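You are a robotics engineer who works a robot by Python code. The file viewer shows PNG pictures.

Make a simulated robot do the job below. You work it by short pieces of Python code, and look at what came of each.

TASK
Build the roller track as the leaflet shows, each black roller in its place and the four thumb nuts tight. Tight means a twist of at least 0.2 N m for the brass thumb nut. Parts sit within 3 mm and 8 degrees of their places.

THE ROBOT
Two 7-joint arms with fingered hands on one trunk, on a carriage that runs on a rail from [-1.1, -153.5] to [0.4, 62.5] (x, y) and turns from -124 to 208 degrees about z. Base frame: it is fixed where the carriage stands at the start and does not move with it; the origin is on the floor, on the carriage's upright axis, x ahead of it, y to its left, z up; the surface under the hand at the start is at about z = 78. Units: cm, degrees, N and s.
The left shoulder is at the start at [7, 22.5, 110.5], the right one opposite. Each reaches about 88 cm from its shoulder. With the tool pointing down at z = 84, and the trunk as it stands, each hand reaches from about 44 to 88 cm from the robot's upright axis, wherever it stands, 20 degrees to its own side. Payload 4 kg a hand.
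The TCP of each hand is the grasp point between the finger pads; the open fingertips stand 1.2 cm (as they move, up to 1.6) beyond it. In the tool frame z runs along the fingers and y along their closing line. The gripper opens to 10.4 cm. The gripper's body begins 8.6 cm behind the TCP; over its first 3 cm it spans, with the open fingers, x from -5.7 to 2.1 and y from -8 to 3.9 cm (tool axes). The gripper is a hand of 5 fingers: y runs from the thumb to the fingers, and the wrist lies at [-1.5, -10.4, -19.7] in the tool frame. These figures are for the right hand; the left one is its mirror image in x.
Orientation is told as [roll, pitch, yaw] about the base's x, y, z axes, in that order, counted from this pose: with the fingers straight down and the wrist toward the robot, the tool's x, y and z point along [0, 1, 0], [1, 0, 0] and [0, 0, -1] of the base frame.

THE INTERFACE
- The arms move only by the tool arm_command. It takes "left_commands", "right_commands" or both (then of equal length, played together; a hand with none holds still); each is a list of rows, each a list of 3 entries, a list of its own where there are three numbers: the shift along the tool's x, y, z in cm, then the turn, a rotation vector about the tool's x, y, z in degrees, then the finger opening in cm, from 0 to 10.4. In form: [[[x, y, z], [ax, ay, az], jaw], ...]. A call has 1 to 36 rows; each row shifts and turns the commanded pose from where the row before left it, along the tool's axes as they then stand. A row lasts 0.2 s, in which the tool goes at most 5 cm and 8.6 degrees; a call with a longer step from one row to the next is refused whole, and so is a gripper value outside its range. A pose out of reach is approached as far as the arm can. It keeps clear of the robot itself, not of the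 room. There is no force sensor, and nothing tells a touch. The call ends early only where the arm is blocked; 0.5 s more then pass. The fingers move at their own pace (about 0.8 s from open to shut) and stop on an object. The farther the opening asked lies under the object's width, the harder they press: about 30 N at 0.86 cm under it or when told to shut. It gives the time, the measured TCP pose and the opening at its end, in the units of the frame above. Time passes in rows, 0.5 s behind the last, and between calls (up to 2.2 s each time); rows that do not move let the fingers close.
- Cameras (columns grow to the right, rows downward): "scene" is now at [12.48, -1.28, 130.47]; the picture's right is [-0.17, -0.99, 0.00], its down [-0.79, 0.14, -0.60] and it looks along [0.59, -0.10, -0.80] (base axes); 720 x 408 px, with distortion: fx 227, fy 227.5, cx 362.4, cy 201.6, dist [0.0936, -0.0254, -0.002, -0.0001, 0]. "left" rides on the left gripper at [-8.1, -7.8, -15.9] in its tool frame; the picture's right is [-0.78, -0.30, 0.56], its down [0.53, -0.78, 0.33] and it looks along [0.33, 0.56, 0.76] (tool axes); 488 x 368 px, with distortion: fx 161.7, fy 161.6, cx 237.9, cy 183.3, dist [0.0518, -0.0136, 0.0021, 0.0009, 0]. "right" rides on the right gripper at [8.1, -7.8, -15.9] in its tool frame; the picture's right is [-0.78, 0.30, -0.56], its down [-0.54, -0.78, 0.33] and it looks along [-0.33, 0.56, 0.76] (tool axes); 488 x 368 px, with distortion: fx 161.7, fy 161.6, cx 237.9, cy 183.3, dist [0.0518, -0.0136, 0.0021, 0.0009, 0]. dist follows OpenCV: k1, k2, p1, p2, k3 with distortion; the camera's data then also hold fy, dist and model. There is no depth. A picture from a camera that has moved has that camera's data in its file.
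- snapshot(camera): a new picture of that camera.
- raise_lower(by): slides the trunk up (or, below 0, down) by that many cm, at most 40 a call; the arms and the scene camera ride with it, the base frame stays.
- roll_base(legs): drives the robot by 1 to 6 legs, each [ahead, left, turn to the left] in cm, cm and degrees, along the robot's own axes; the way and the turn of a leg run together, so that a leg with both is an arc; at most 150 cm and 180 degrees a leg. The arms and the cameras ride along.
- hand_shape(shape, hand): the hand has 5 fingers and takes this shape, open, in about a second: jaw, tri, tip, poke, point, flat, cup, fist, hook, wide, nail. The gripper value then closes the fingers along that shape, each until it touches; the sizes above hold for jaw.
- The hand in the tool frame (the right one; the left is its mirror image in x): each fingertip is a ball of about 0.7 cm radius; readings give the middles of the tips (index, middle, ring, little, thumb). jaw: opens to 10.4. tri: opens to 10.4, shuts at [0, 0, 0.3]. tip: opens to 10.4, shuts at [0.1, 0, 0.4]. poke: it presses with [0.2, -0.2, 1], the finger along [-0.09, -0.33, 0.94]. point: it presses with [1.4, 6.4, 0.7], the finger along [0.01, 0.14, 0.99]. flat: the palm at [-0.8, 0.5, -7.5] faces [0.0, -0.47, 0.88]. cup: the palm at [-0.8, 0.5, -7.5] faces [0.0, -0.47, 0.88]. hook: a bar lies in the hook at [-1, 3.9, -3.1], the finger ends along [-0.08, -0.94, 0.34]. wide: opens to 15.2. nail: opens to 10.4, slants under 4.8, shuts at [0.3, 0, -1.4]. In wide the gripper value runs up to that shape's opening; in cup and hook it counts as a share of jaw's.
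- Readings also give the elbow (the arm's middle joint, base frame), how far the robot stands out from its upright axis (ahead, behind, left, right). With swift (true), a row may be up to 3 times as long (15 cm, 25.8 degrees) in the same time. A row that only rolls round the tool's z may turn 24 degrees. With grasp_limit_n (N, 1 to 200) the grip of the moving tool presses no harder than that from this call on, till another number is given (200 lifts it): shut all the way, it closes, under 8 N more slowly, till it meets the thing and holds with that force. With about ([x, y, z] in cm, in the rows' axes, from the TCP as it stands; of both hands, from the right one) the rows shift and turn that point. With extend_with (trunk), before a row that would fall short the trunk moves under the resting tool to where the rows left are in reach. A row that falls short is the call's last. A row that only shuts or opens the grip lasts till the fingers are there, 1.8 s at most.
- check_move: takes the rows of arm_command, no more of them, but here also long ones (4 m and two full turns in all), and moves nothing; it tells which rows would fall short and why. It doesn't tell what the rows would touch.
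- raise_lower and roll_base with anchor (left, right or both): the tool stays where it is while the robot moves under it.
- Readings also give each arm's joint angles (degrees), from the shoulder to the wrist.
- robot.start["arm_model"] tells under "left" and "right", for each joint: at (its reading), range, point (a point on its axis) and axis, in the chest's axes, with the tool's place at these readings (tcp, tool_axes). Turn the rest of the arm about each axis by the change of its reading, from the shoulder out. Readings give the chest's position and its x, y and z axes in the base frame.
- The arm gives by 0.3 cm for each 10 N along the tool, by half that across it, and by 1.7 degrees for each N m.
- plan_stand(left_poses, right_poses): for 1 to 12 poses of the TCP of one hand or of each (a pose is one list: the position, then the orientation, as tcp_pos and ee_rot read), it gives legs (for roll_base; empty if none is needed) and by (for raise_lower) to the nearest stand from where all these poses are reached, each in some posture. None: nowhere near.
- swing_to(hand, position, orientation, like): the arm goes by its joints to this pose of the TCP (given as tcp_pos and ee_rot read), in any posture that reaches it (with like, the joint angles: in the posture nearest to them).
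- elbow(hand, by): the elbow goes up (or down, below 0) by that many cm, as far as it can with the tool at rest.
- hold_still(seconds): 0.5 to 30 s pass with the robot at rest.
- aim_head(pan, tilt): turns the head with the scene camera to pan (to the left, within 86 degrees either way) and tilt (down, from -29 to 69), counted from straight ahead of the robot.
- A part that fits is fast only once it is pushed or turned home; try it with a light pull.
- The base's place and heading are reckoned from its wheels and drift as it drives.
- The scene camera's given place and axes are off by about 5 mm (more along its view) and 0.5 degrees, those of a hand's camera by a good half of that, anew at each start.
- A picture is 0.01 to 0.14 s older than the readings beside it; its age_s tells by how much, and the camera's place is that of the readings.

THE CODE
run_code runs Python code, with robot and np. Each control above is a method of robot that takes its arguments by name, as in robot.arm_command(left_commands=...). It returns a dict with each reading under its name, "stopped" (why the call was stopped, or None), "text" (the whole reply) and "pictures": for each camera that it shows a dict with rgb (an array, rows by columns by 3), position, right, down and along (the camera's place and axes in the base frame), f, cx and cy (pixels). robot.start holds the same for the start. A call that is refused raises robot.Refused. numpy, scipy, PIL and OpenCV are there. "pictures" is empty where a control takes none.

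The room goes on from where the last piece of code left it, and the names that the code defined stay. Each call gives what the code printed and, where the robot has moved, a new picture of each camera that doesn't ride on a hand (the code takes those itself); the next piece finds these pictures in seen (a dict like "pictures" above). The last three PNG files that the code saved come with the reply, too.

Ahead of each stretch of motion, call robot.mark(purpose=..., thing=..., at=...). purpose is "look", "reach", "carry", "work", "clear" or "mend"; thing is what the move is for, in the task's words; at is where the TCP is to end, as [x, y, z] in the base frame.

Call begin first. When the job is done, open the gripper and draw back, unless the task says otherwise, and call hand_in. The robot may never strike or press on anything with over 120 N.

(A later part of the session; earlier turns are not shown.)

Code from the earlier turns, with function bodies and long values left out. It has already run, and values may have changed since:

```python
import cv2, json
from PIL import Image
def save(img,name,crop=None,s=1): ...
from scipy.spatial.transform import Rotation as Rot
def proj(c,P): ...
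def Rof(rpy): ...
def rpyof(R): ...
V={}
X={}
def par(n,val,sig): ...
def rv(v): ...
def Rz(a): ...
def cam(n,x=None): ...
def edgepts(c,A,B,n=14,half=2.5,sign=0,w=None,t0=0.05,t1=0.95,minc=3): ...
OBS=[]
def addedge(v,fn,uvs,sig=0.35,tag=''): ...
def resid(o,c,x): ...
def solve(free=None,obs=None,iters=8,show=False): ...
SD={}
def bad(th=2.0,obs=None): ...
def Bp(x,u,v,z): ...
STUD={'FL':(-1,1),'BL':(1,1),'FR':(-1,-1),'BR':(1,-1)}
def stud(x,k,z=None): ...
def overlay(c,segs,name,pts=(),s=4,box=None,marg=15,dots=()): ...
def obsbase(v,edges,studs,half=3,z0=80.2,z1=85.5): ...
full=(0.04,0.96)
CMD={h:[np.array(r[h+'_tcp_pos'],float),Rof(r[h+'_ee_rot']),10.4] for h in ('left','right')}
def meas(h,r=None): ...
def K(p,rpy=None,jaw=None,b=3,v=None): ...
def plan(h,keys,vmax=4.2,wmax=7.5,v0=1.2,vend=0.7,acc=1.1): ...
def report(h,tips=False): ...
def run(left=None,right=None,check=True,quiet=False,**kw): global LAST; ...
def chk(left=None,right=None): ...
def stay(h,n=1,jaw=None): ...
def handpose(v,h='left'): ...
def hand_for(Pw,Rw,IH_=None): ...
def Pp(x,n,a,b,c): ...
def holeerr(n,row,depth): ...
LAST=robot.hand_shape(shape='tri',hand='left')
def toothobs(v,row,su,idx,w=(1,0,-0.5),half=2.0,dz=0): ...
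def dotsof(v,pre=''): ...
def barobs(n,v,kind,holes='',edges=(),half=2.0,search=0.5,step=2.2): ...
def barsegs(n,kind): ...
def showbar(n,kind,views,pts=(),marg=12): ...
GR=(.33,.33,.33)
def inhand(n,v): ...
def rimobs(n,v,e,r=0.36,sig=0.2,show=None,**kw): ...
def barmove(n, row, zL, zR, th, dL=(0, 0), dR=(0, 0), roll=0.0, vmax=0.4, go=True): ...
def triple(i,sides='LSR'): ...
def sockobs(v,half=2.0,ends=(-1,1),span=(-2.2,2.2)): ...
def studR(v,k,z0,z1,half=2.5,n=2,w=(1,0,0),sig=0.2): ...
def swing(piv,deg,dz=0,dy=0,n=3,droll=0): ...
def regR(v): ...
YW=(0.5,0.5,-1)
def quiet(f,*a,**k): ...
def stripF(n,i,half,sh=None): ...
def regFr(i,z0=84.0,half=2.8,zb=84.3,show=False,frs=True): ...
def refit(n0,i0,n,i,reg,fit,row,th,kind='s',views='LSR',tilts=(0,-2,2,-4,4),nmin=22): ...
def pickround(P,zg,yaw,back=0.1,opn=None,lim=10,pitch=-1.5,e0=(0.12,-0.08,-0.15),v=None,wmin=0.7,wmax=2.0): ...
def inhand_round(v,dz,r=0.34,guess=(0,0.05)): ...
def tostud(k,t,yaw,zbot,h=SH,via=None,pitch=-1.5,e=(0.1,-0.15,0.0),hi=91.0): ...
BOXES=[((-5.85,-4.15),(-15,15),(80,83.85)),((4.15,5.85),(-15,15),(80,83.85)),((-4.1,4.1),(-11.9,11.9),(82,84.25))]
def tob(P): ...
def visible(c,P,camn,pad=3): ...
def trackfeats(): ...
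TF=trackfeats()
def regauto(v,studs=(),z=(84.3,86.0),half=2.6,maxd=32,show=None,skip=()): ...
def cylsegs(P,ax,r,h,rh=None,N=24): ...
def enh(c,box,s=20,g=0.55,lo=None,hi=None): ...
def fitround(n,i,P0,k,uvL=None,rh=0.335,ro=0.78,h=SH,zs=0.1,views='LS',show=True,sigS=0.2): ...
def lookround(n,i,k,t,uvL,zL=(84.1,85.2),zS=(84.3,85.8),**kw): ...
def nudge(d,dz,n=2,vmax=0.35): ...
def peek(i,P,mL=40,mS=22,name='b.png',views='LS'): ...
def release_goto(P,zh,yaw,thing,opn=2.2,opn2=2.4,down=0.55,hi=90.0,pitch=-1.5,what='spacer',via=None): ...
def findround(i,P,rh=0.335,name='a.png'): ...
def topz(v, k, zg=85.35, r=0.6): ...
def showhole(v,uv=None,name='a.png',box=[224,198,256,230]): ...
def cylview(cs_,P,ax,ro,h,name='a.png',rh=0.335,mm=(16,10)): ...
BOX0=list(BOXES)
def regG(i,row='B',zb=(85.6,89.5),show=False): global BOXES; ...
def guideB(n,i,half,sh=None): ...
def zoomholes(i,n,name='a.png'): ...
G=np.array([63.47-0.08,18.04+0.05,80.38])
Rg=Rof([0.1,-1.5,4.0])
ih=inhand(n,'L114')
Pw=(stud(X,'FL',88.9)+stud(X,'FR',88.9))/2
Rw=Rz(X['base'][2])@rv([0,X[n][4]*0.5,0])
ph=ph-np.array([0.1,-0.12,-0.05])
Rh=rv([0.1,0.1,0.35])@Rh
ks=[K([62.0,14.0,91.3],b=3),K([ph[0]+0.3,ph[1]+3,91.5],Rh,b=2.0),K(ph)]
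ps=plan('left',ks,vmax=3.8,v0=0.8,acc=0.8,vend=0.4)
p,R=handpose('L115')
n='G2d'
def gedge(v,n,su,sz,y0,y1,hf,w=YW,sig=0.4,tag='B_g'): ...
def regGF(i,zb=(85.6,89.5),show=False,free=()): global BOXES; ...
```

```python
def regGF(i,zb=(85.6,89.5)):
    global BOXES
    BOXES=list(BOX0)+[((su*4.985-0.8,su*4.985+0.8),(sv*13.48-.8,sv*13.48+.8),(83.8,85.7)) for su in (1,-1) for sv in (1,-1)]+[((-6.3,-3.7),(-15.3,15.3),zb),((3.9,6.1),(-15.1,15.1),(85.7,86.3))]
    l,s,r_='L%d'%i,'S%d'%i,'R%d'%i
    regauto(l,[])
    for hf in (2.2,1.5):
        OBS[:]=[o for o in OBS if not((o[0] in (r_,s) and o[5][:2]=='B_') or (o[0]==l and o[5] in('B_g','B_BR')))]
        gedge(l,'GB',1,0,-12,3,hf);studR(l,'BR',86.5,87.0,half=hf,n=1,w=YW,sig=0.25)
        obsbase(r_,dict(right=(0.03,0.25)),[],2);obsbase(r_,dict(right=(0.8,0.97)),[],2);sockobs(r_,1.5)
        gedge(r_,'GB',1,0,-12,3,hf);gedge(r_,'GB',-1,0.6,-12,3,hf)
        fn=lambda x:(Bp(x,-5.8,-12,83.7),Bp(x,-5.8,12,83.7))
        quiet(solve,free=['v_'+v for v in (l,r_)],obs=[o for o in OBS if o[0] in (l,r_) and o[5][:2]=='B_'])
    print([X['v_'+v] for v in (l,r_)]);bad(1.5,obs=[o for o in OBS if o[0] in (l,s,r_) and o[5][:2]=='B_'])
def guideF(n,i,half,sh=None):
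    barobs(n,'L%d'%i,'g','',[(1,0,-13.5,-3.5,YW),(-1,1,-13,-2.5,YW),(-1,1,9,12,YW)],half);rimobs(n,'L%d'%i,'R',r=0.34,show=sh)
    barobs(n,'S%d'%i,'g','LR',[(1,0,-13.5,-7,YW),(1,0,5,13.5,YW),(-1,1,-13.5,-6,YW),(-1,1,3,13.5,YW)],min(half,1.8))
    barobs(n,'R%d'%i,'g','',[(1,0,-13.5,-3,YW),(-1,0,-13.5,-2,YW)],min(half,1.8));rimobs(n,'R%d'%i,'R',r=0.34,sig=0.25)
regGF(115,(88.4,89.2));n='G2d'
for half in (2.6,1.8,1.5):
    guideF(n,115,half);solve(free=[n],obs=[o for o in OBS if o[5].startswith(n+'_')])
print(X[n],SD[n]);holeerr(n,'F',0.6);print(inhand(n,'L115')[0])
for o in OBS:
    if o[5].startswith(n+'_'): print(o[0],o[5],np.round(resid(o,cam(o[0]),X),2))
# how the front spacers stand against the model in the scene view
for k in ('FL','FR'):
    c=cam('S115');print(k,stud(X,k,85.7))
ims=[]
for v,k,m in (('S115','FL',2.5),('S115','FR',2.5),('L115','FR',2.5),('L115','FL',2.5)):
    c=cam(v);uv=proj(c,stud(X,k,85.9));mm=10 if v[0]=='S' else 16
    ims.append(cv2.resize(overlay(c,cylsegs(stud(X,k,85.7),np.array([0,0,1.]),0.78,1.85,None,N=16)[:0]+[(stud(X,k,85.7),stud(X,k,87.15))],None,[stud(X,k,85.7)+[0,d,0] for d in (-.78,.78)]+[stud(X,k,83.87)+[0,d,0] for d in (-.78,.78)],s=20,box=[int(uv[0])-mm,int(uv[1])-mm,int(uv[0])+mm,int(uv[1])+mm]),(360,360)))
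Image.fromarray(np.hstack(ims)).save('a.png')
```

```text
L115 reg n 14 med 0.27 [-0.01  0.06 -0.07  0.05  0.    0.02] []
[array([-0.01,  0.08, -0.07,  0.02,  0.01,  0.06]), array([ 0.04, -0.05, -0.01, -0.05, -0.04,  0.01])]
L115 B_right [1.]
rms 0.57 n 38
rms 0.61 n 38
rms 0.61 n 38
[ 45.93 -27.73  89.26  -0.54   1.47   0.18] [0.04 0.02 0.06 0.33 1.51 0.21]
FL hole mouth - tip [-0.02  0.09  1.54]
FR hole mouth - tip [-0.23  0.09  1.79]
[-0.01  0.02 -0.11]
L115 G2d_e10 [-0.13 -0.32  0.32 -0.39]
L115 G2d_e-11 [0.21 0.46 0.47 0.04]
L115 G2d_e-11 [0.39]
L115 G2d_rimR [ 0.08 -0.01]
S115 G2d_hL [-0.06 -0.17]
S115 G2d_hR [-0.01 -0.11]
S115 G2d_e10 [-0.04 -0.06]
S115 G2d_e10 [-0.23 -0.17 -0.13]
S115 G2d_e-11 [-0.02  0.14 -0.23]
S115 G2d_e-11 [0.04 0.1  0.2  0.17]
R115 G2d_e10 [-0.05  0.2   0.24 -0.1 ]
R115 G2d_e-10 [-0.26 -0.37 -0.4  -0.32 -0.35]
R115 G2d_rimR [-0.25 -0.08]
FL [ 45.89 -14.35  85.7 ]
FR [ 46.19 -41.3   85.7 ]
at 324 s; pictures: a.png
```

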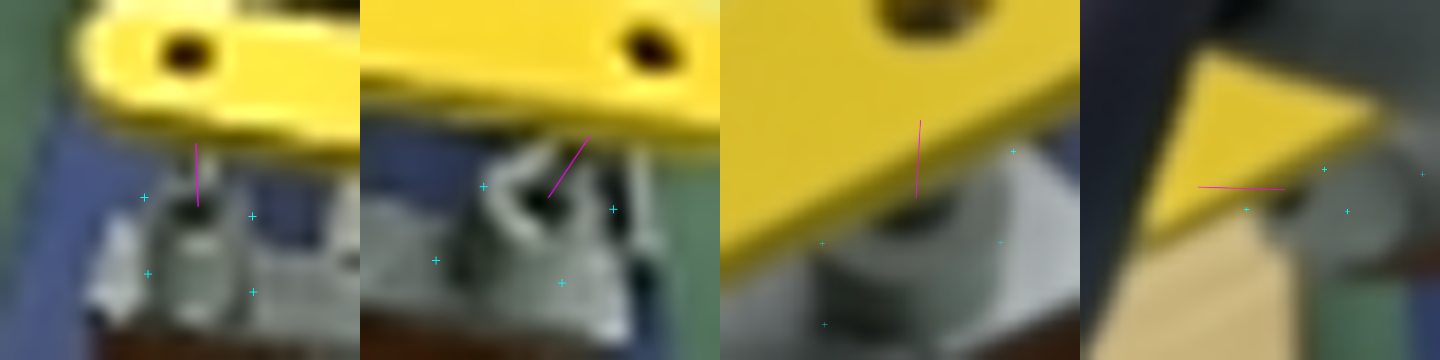

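```python
barmove('G2d','F',87.85,87.85,0.6,dL=(-0.06,0.0),dR=(-0.06,0.0),vmax=0.4)
refit('G2d',115,'G2e',116,lambda i:regGF(i,(87.6,88.5)),guideF,'F',0.6,kind='g',views='LS')
```

```text
move [ 0.05 -0.1  -0.82] [0.53 0.01 0.45]
left t 324.5 pos [ 45.98 -27.96  88.17] rpy [-0.9 -1.8  2.9] w 1.19 | err [-0.   -0.13 -0.01] [-0.36  0.07 -0.21] | q [92, 14, -98, 118, 51, -94, 108] chest [-0.18, -24.13, 110.66] 
left t 324.5 pos [ 45.98 -27.96  88.17] rpy [-0.9 -1.8  2.9] w 1.19 | err [-0.   -0.13 -0.01] [-0.36  0.07 -0.21] | q [92, 14, -98, 118, 51, -94, 108] chest [-0.18, -24.13, 110.66] 
  tips [[-0.93, 1.46, 0.46], [0.84, 1.53, 0.4], [2.48, -0.41, -6.49], [3.66, -0.52, -7.07], [0.0, -1.55, 0.27]]
L116 reg n 13 med 0.23 [ 0.08 -0.03 -0.04  0.03 -0.02  0.05] []
[array([ 0.1 , -0.02, -0.1 , -0.01,  0.01,  0.09]), array([ 0.04, -0.06, -0.  , -0.05, -0.03, -0.01])]
L116 B_strip [-1.6]
predicted
FL hole mouth - tip [-0.11  0.01  0.68]
FR hole mouth - tip [-0.02  0.01  0.75]
rms 0.52 n 38
33.7 (0, 38) [ 46.01 -27.8   88.35  -0.02   2.61   0.72] [0.04 0.02 0.06 0.34 1.48 0.22]
FL hole mouth - tip [-0.08  0.03  0.75]
FR hole mouth - tip [-0.04  0.03  0.75]
in hand [ 0.01  0.04 -0.14]
at 325 s; pictures: scene, a.png, b.png
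```

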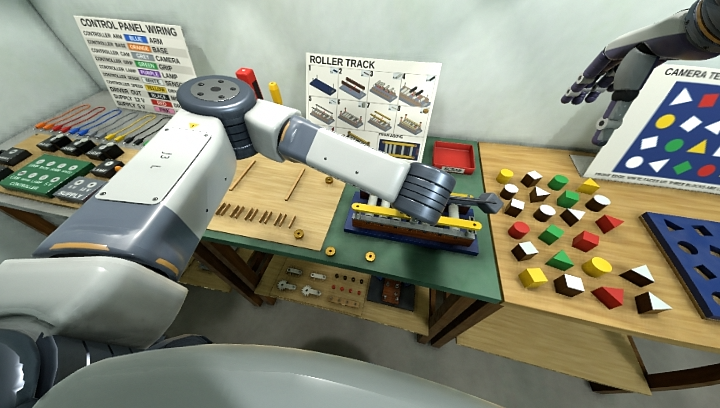

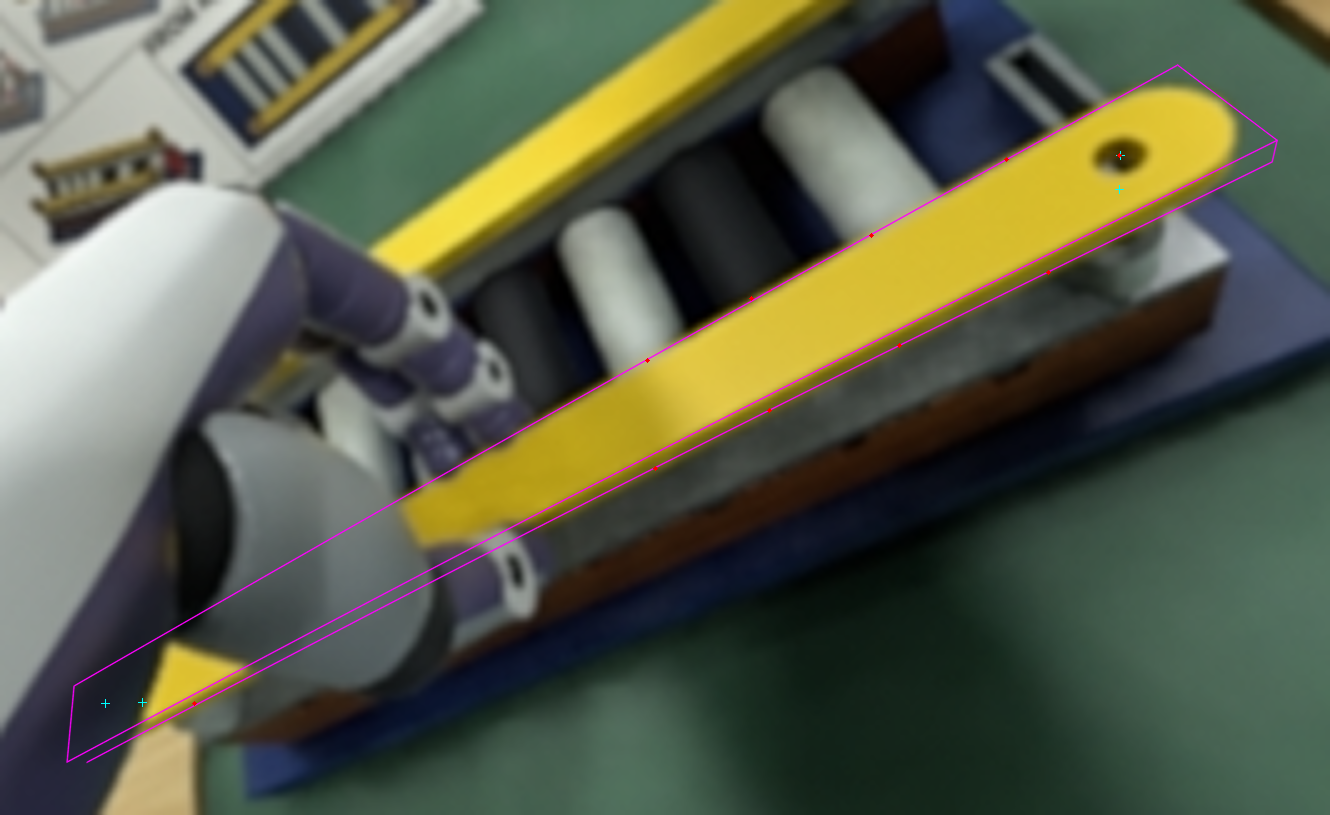

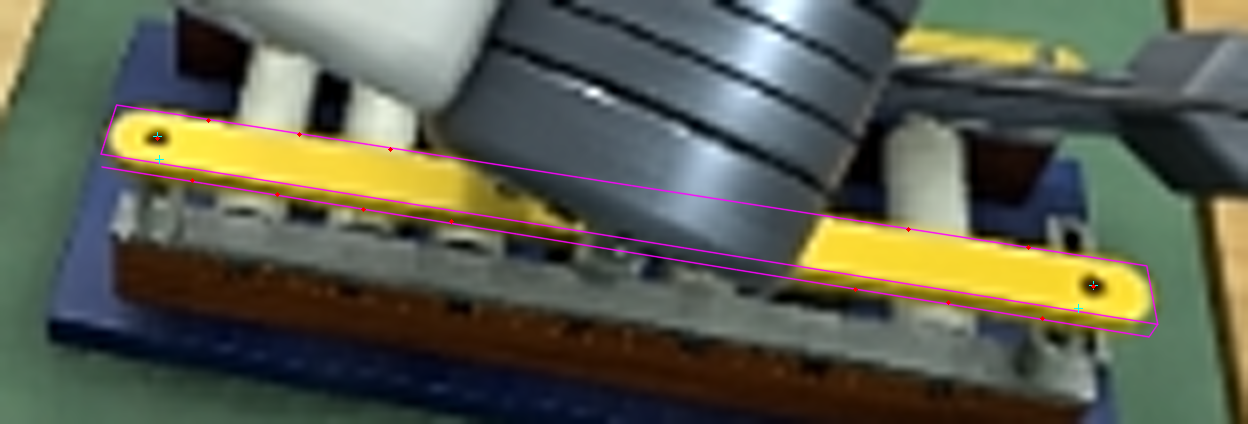

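```python
p0,R_=CMD['left'][0].copy(),CMD['left'][1];Q=Rz(-0.08)
run([(p0+[0.0,-0.02,-z],Q@R_,0) for z in (0.2,0.45,0.7,0.92)],quiet=True);report('left',True)
refit('G2e',116,'G2f',117,lambda i:regGF(i,(86.6,87.6)),guideF,'F',0.6,kind='g',views='S');zoomholes(117,'G2f','b.png')
```

```text
left t 325.6 pos [ 45.8  -27.83  87.2 ] rpy [-0.9 -1.8  2.9] w 1.19 | err [-0.18  0.02 -0.06] [-0.36  0.07 -0.13] | q [91, 14, -98, 118, 50, -93, 108] chest [-0.19, -24.14, 110.66] 
  tips [[-0.93, 1.46, 0.46], [0.84, 1.53, 0.4], [2.48, -0.41, -6.49], [3.66, -0.52, -7.07], [0.0, -1.55, 0.27]]
L117 reg n 12 med 0.96 [ 0.08  0.03  0.05  0.02 -0.07 -0.  ] []
[array([ 0.09,  0.01, -0.07, -0.03,  0.  ,  0.02]), array([ 0.04, -0.06, -0.  , -0.05, -0.04, -0.  ])]
L117 B_strip [-1.1]
L117 B_strip [-1.3]
L117 B_strip [-1.1]
L117 B_front [1.4]
L117 B_right [1.]
predicted
FL hole mouth - tip [-0.07 -0.02 -0.39]
FR hole mouth - tip [-0.07 -0.02 -0.38]
rms 0.93 n 38
27.7 (0, 38) [ 45.88 -27.79  87.39   2.35   3.7    0.91] [0.04 0.03 0.07 0.39 1.49 0.25]
L117 G2f_e-11 [1.]
FL hole mouth - tip [-0.24  0.05  0.35]
FR hole mouth - tip [-0.15  0.07 -0.76]
in hand [ 0.06 -0.07 -0.32]
at 326 s; pictures: scene, a.png, b.png
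```

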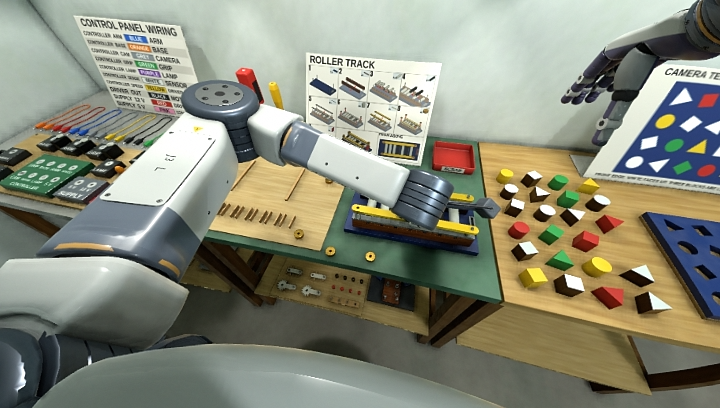

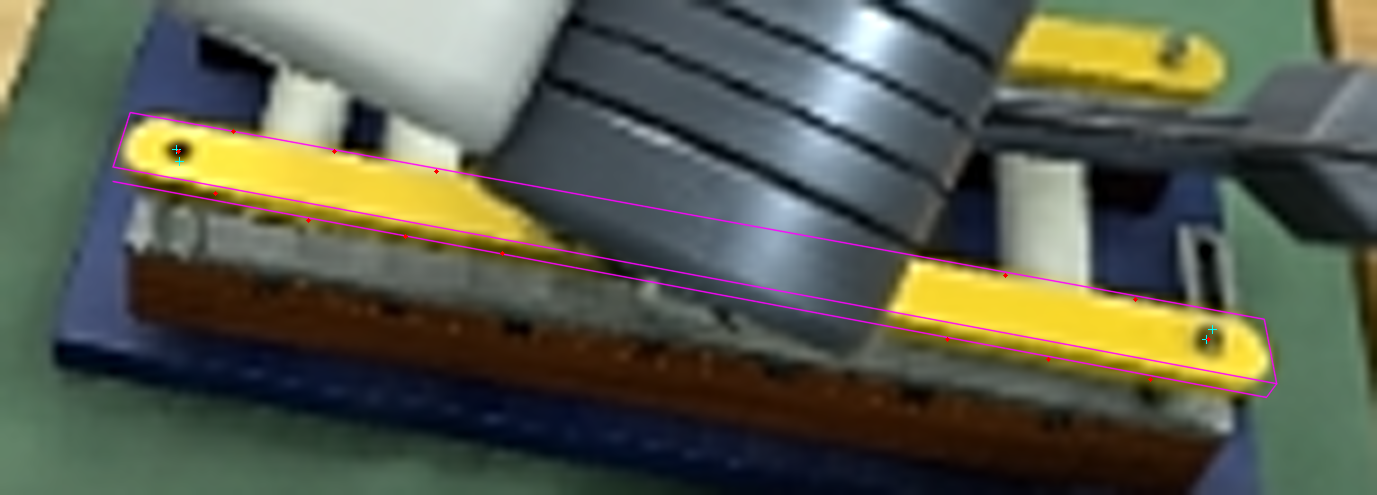

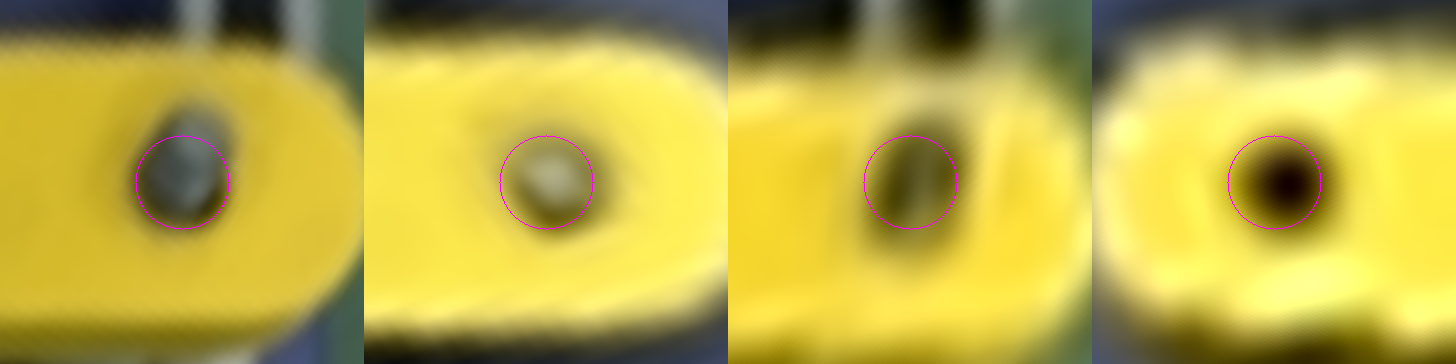

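```python
p0,R_=CMD['left'][0].copy(),CMD['left'][1]
ps=[(p0+[0.18*t,0.0,0.04*min(1,2*t)],Rz(-0.25*t)@R_,0) for t in (0.25,0.5,0.75,1)]
run(ps,quiet=True);report('left',True)
refit('G2f',117,'G2g',118,lambda i:regGF(i,(86.2,87.9)),guideF,'F',0.6,kind='g',views='LS');zoomholes(118,'G2g','c.png')
```

```text
left t 326.7 pos [ 46.01 -27.95  87.37] rpy [-0.8 -1.8  2.9] w 1.19 | err [-0.15 -0.1   0.07] [-0.26  0.08  0.13] | q [91, 14, -98, 117, 50, -93, 108] chest [-0.19, -24.12, 110.66] 
  tips [[-0.82, 1.39, 0.54], [0.84, 1.53, 0.4], [2.48, -0.41, -6.49], [3.66, -0.52, -7.07], [0.0, -1.55, 0.27]]
L118 reg n 11 med 0.3 [ 0.02 -0.04  0.04  0.02 -0.02  0.  ] []
[array([ 0.05, -0.02, -0.04, -0.03,  0.03,  0.06]), array([ 0.04, -0.06, -0.01, -0.05, -0.04,  0.  ])]
L118 B_front [1.4]
predicted
FL hole mouth - tip [-0.14  0.07  0.55]
FR hole mouth - tip [-0.03  0.09 -0.62]
rms 0.61 n 38
32.5 (0, 38) [ 46.1  -27.84  87.37   1.07   2.83   0.19] [0.04 0.02 0.06 0.36 1.5  0.22]
FL hole mouth - tip [ 0.14 -0.01  0.03]
FR hole mouth - tip [-0.08 -0.01 -0.48]
in hand [-0.01  0.03 -0.13]
at 327 s; pictures: scene, a.png, b.png, c.png
```

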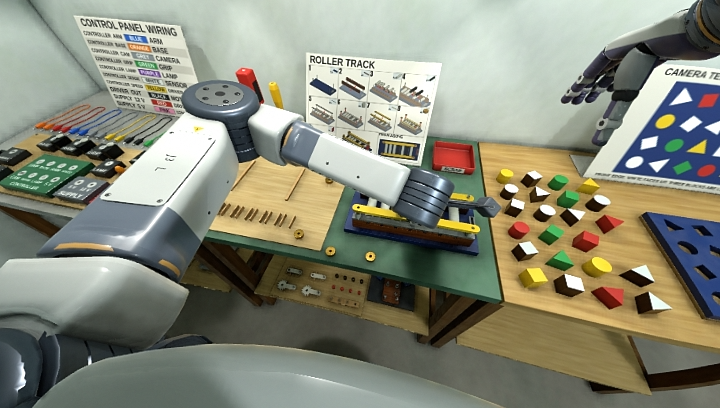

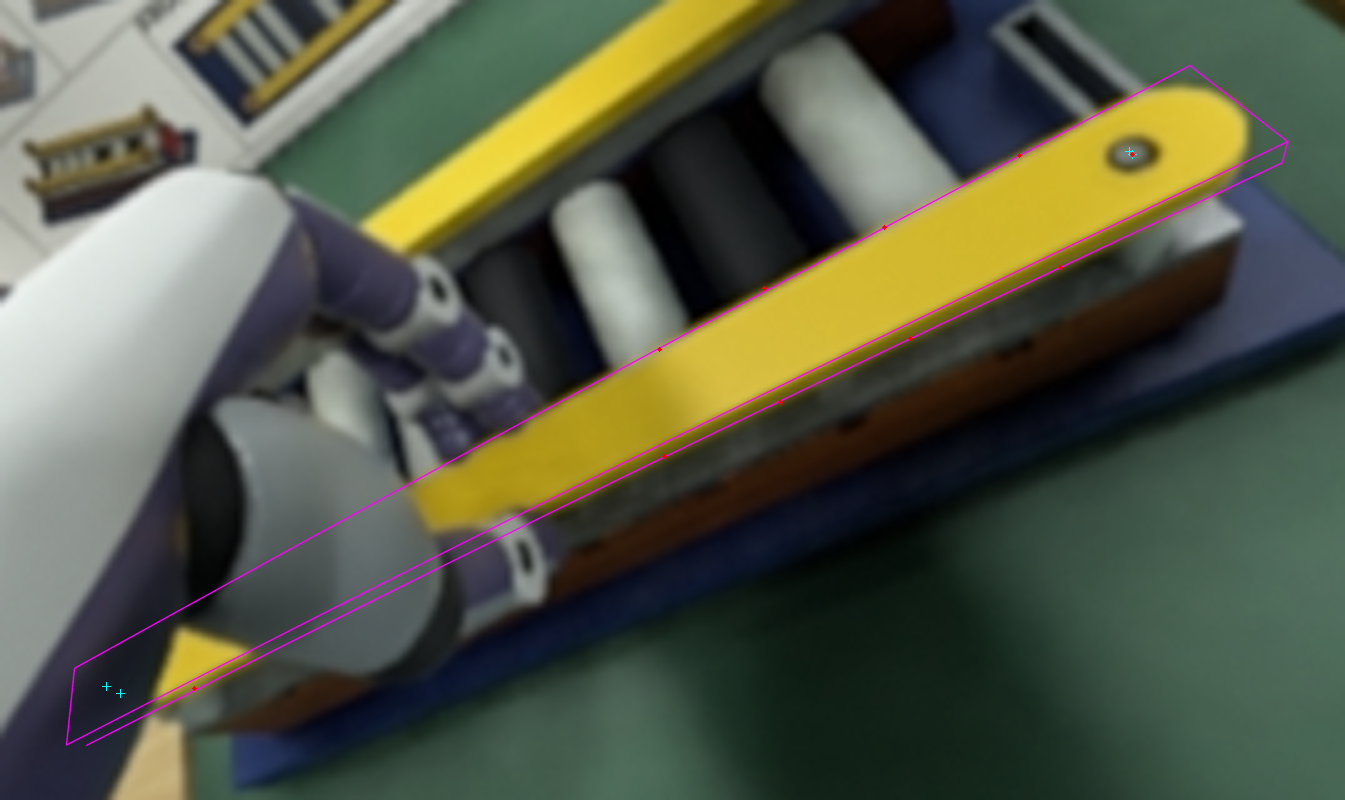

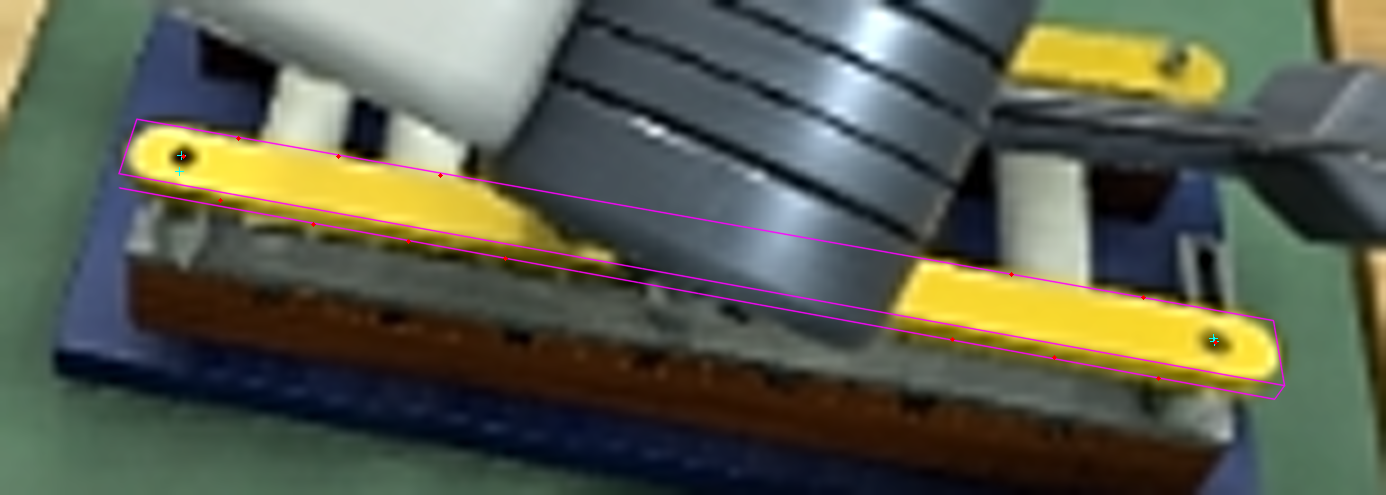

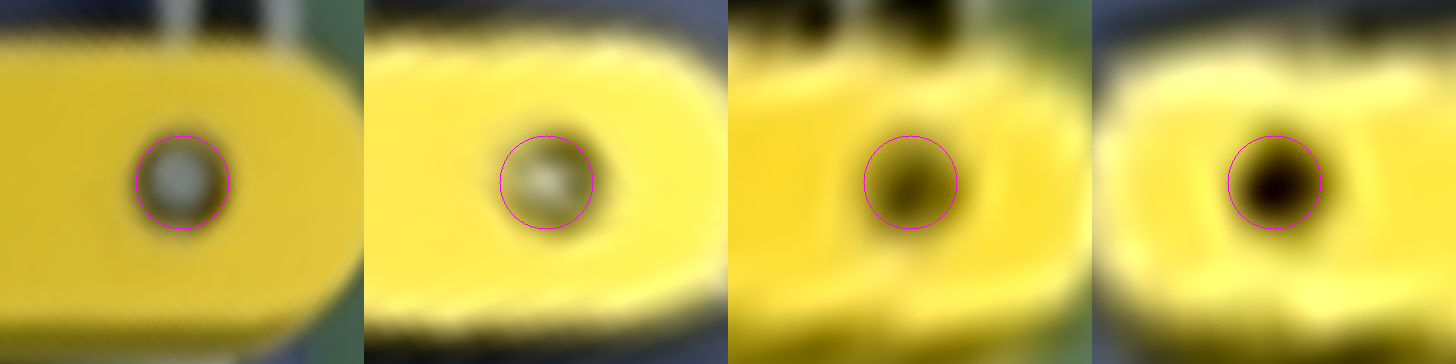

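```python
ps=swing(stud(X,'FR',87.0),0.22,dz=-0.12,n=2)
ps+=[(ps[-1][0]-[0,0,0.16],ps[-1][1],0)]
run(ps,quiet=True);report('left',True)
refit('G2g',118,'G2h',119,lambda i:regGF(i,(86.0,87.6)),guideF,'F',0.6,kind='g',views='LS');zoomholes(119,'G2h','c.png')
```

```text
left t 327.7 pos [ 45.99 -27.9   86.99] rpy [-0.9 -1.8  2.9] w 1.16 | err [-0.12 -0.05 -0.03] [-0.36  0.07 -0.1 ] | q [91, 14, -99, 117, 50, -93, 108] chest [-0.19, -24.13, 110.66] 
  tips [[-0.91, 1.36, 0.5], [0.84, 1.53, 0.4], [2.48, -0.41, -6.49], [3.66, -0.52, -7.07], [0.0, -1.55, 0.27]]
L119 reg n 12 med 0.46 [-0.02  0.04 -0.09  0.04  0.01  0.  ] []
[array([-0.02,  0.07, -0.12, -0.  ,  0.03,  0.06]), array([ 0.04, -0.06, -0.  , -0.05, -0.04,  0.  ])]
L119 B_front [1.3]
predicted
FL hole mouth - tip [ 0.13 -0.03 -0.24]
FR hole mouth - tip [-0.1  -0.02 -0.72]
rms 0.57 n 38
33.2 (0, 38) [ 46.09 -27.84  87.14   0.13   2.44   0.22] [0.04 0.02 0.06 0.36 1.5  0.23]
FL hole mouth - tip [ 0.12 -0.01 -0.43]
FR hole mouth - tip [-0.07 -0.01 -0.5 ]
in hand [ 0.01  0.04 -0.14]
at 328 s; pictures: scene, a.png, b.png, c.png
```

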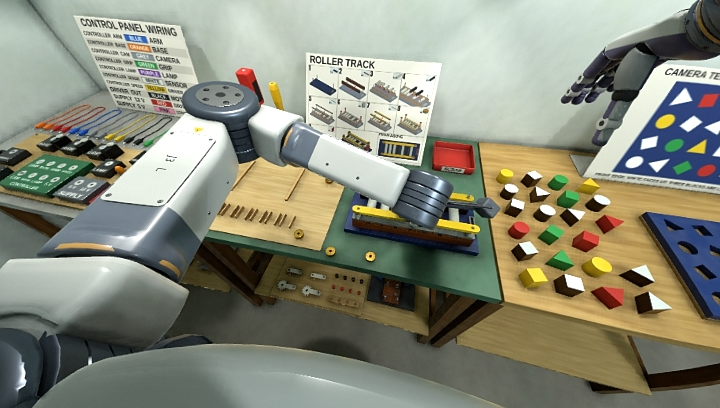

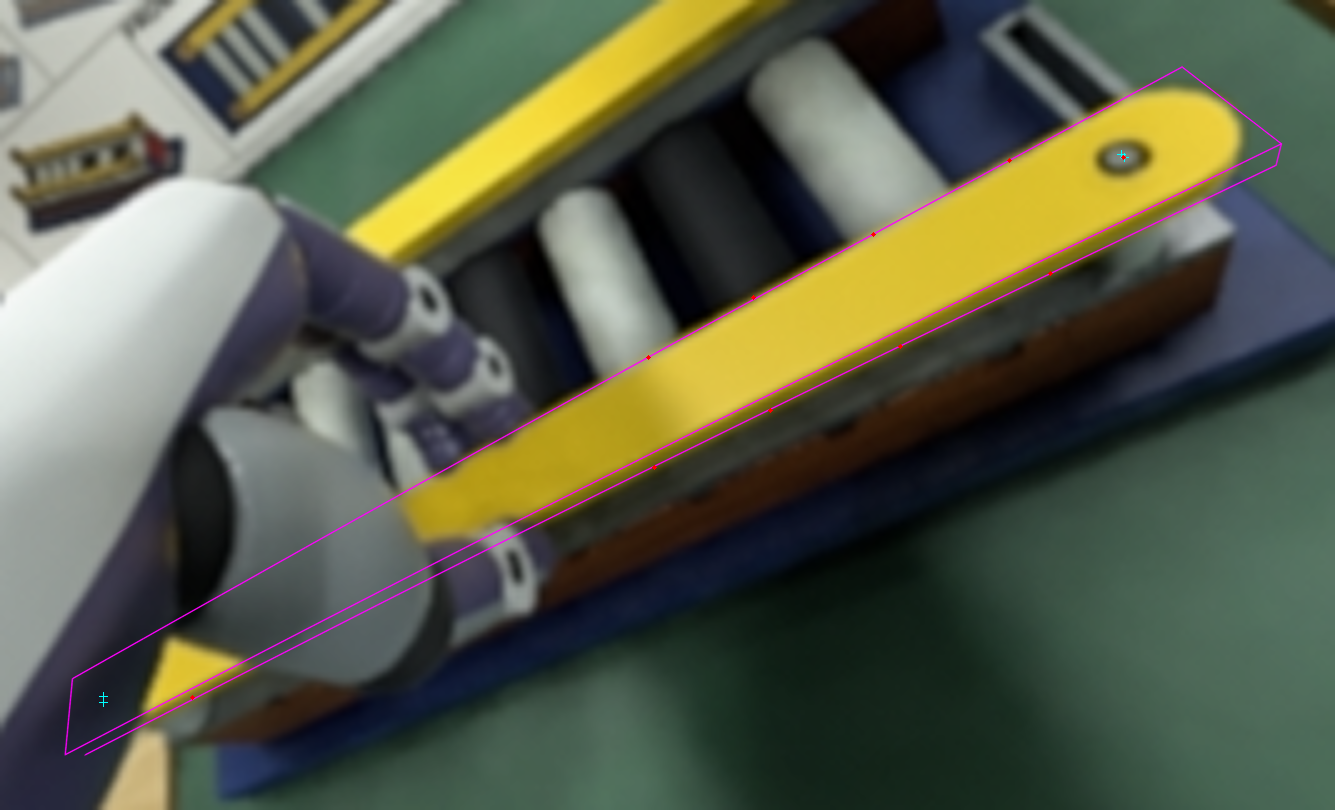

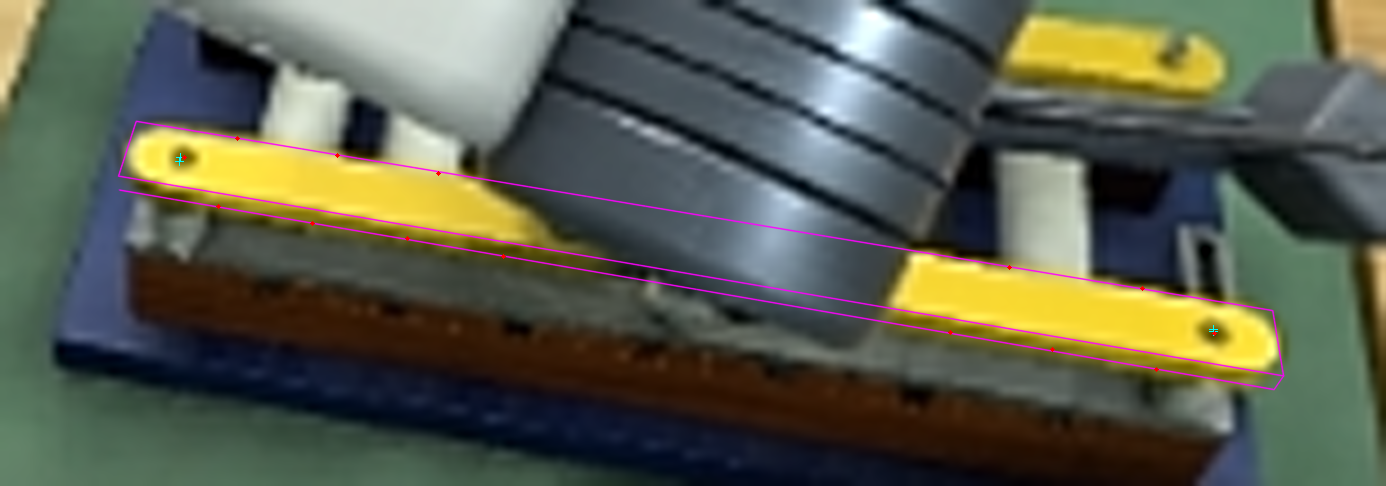

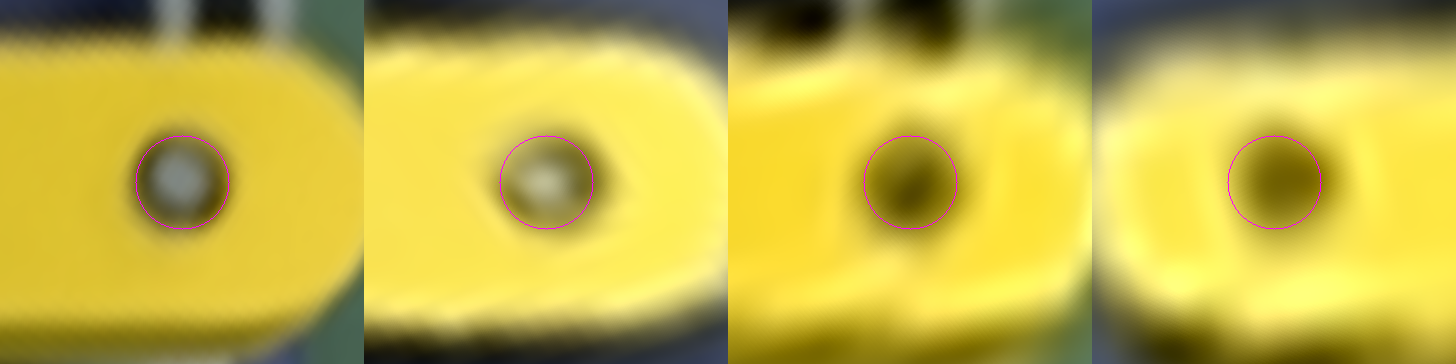

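```python
p0,R_=CMD['left'][0].copy(),CMD['left'][1]
run([(p0+[0,0.05,0.0],R_,0),(p0+[0,0.09,-0.04],R_,0),(p0+[0,0.09,-0.16],R_,0),(p0+[0,0.09,-0.3],R_,0)],quiet=True);report('left',True)
refit('G2h',119,'G2i',120,lambda i:regGF(i,(85.8,87.3)),guideF,'F',0.6,kind='g',views='S');zoomholes(120,'G2i','c.png')
```

```text
left t 328.8 pos [ 45.93 -28.    86.58] rpy [-0.9 -1.8  2.9] w 1.2 | err [-0.18 -0.24 -0.14] [-0.36  0.07 -0.1 ] | q [90, 14, -99, 117, 49, -93, 108] chest [-0.19, -24.14, 110.66] 
  tips [[-0.95, 1.43, 0.37], [0.97, 1.51, 0.41], [2.48, -0.41, -6.49], [3.66, -0.52, -7.07], [0.0, -1.55, 0.27]]
L120 reg n 9 med 0.38 [ 0.11 -0.11 -0.03  0.02 -0.05  0.01] []
[array([ 0.12, -0.09, -0.06, -0.01, -0.03,  0.05]), array([ 0.04, -0.06, -0.  , -0.05, -0.03,  0.  ])]
predicted
FL hole mouth - tip [ 0.08  0.02 -0.77]
FR hole mouth - tip [-0.11  0.02 -0.83]
rms 0.66 n 38
32.0 (0, 38) [ 45.98 -27.78  86.82  -1.06   2.59   0.5 ] [0.04 0.02 0.06 0.36 1.5  0.23]
FL hole mouth - tip [-0.06  0.03 -1.02]
FR hole mouth - tip [-0.11  0.04 -0.53]
in hand [ 0.04 -0.03 -0.16]
at 329 s; pictures: scene, a.png, c.png
```

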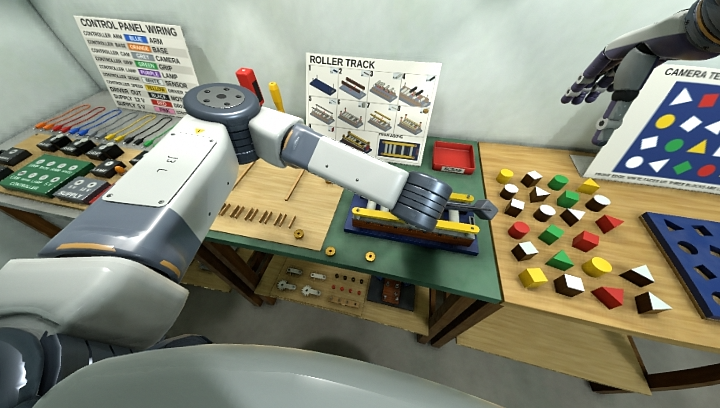

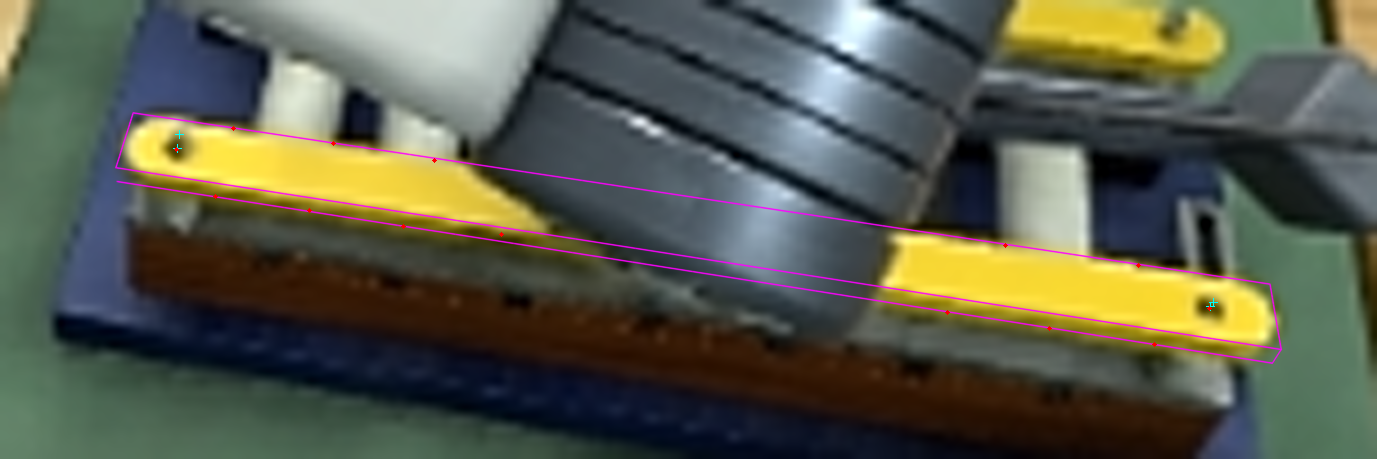

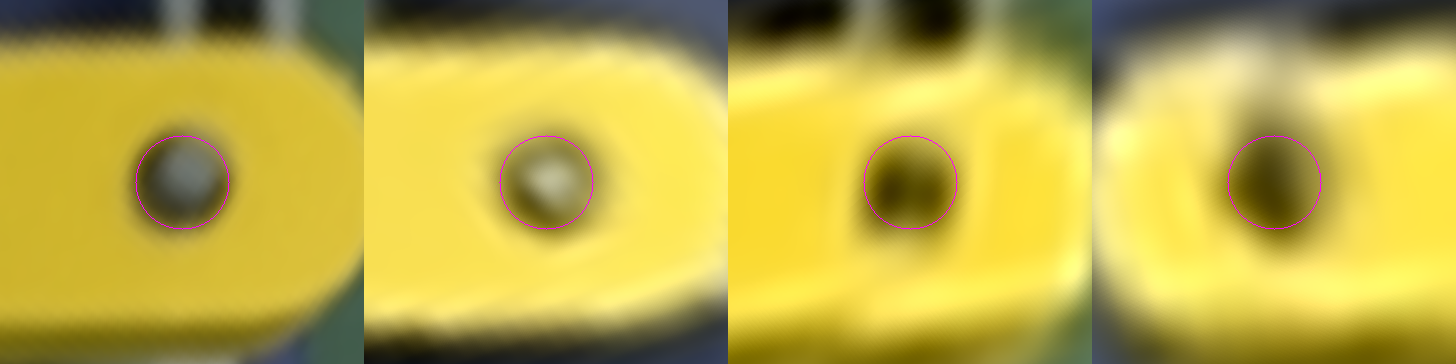

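```python
p0,R_=CMD['left'][0].copy(),CMD['left'][1];Q=Rz(0.15)
run([(p0+[0.05,-0.01,0.0],Q@R_,0),(p0+[0.09,-0.02,-0.04],Q@R_,0),(p0+[0.09,-0.02,-0.16],Q@R_,0),(p0+[0.09,-0.02,-0.3],Q@R_,0)],quiet=True);report('left',True)
refit('G2i',120,'G2j',121,lambda i:regGF(i,(85.6,87.1)),guideF,'F',0.6,kind='g',views='S');zoomholes(121,'G2j','c.png')
```

```text
left t 329.9 pos [ 46.17 -27.72  86.2 ] rpy [-0.9 -1.8  2.9] w 1.2 | err [-0.03  0.06 -0.22] [-0.36  0.07 -0.25] | q [90, 14, -99, 117, 48, -93, 108] chest [-0.19, -24.16, 110.66] 
  tips [[-0.95, 1.43, 0.37], [0.97, 1.51, 0.41], [2.48, -0.41, -6.49], [3.66, -0.52, -7.07], [0.0, -1.55, 0.27]]
L121 reg n 11 med 0.56 [ 0.14  0.13 -0.1   0.06 -0.05  0.01] []
[array([ 0.16,  0.12, -0.21,  0.01,  0.01,  0.02]), array([ 0.04, -0.06, -0.  , -0.05, -0.04,  0.  ])]
L121 B_strip [1.3]
L121 B_strip [-0.9]
L121 B_front [1.]
predicted
FL hole mouth - tip [ 0.18  0.1  -1.48]
FR hole mouth - tip [ 0.12  0.1  -1.  ]
rms 0.96 n 38
27.6 (0, 38) [ 46.09 -27.67  86.57  -0.73   2.93   0.23] [0.04 0.02 0.07 0.4  1.5  0.26]
L121 G2j_e-11 [0.9]
R121 G2j_rimR [-0.7 -0.3]
FL hole mouth - tip [ 0.11  0.14 -1.2 ]
FR hole mouth - tip [-0.07  0.15 -0.86]
in hand [ 0.08 -0.15 -0.38]
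at 330 s; pictures: scene, a.png, c.png
```

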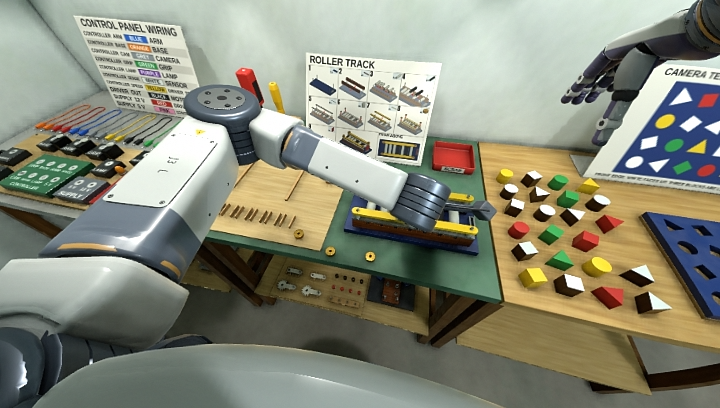

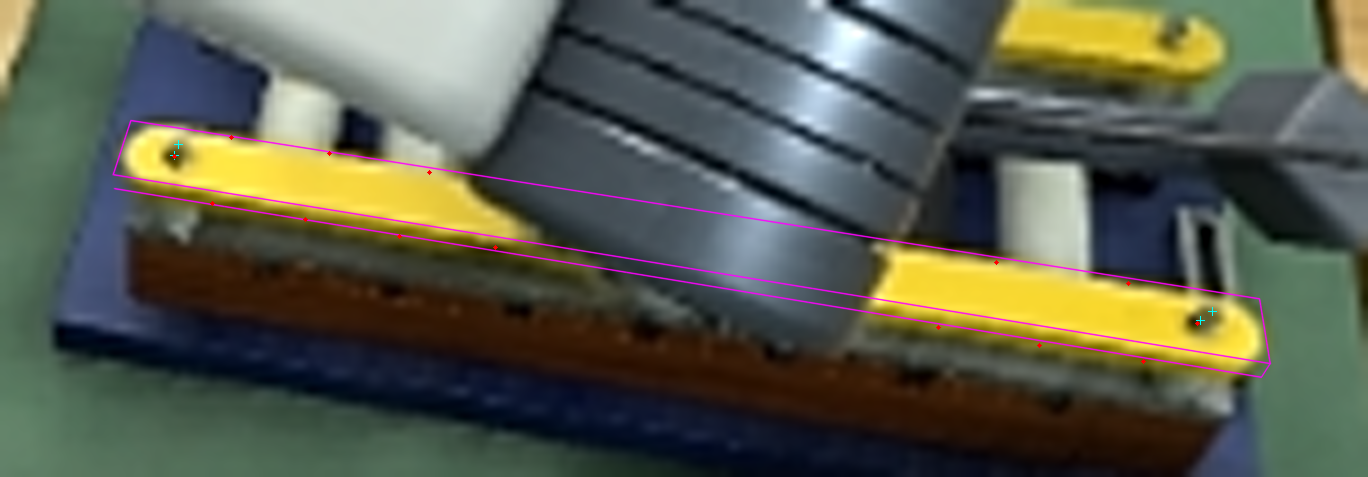

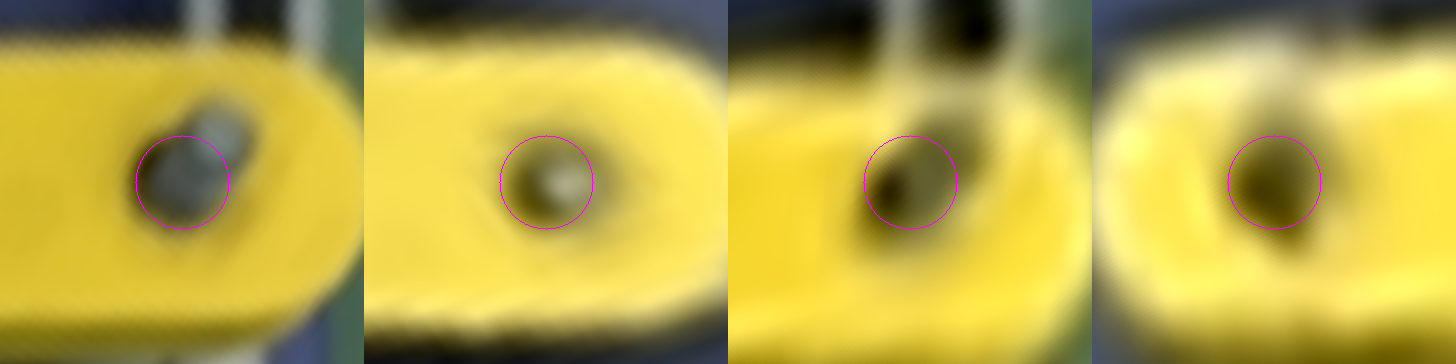

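```python
p0,R_=CMD['left'][0].copy(),CMD['left'][1]
run([(p0+[0,-0.06,-0.15],R_,0),(p0+[0,-0.08,-0.32],R_,0)],quiet=True);report('left',True)
refit('G2j',121,'G2k',122,lambda i:regGF(i,(85.6,86.5)),guideF,'F',0.6,kind='g',views='S')
c=cam('L122');ims=[]
for k in ('n4',):
    for v in ('L115','L122','S122'):
        c=cam(v);uv=proj(c,X[k]-[0,0,0.5]);m=18 if v[0]=='L' else 10;print(v,uv)
        H,W=c['rgb'].shape[:2];y0=min(int(uv[1])-m,H-2*m);ims.append(cv2.resize(enh(c,[int(uv[0])-m,y0,int(uv[0])+m,y0+2*m],s=12,g=0.8),(480,480)))
Image.fromarray(np.hstack(ims)).save('b.png')
save(V['L104']['c']['rgb'],'c.png',crop=[150,60,250,170],s=9)
```

```text
left t 330.5 pos [ 46.04 -27.85  86.27] rpy [-0.9 -1.9  2.9] w 1.21 | err [-0.16  0.01  0.17] [-0.35 -0.03 -0.25] | q [90, 14, -99, 117, 48, -93, 108] chest [-0.23, -24.12, 110.67] 
  tips [[-0.91, 1.39, 0.31], [0.97, 1.51, 0.41], [2.48, -0.41, -6.49], [3.66, -0.52, -7.07], [0.0, -1.55, 0.27]]
L122 reg n 12 med 0.24 [ 0.01  0.02 -0.04  0.02  0.02  0.04] []
[array([ 0.01,  0.03, -0.07, -0.01,  0.03,  0.07]), array([ 0.04, -0.06, -0.  , -0.06, -0.04,  0.  ])]
predicted
FL hole mouth - tip [-0.12  0.09 -1.15]
FR hole mouth - tip [-0.28  0.09 -0.8 ]
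rms 0.52 n 38
33.7 (0, 38) [ 46.06 -27.8   86.48   0.12   3.41   0.5 ] [0.04 0.02 0.06 0.36 1.47 0.22]
FL hole mouth - tip [ 0.02  0.02 -1.09]
FR hole mouth - tip [-0.05  0.02 -1.15]
in hand [-0.    0.03 -0.22]
L115 [243.96 303.38]
L122 [232.82 308.45]
S122 [370.06 256.6 ]
at 330 s; pictures: scene, a.png, b.png, c.png
```

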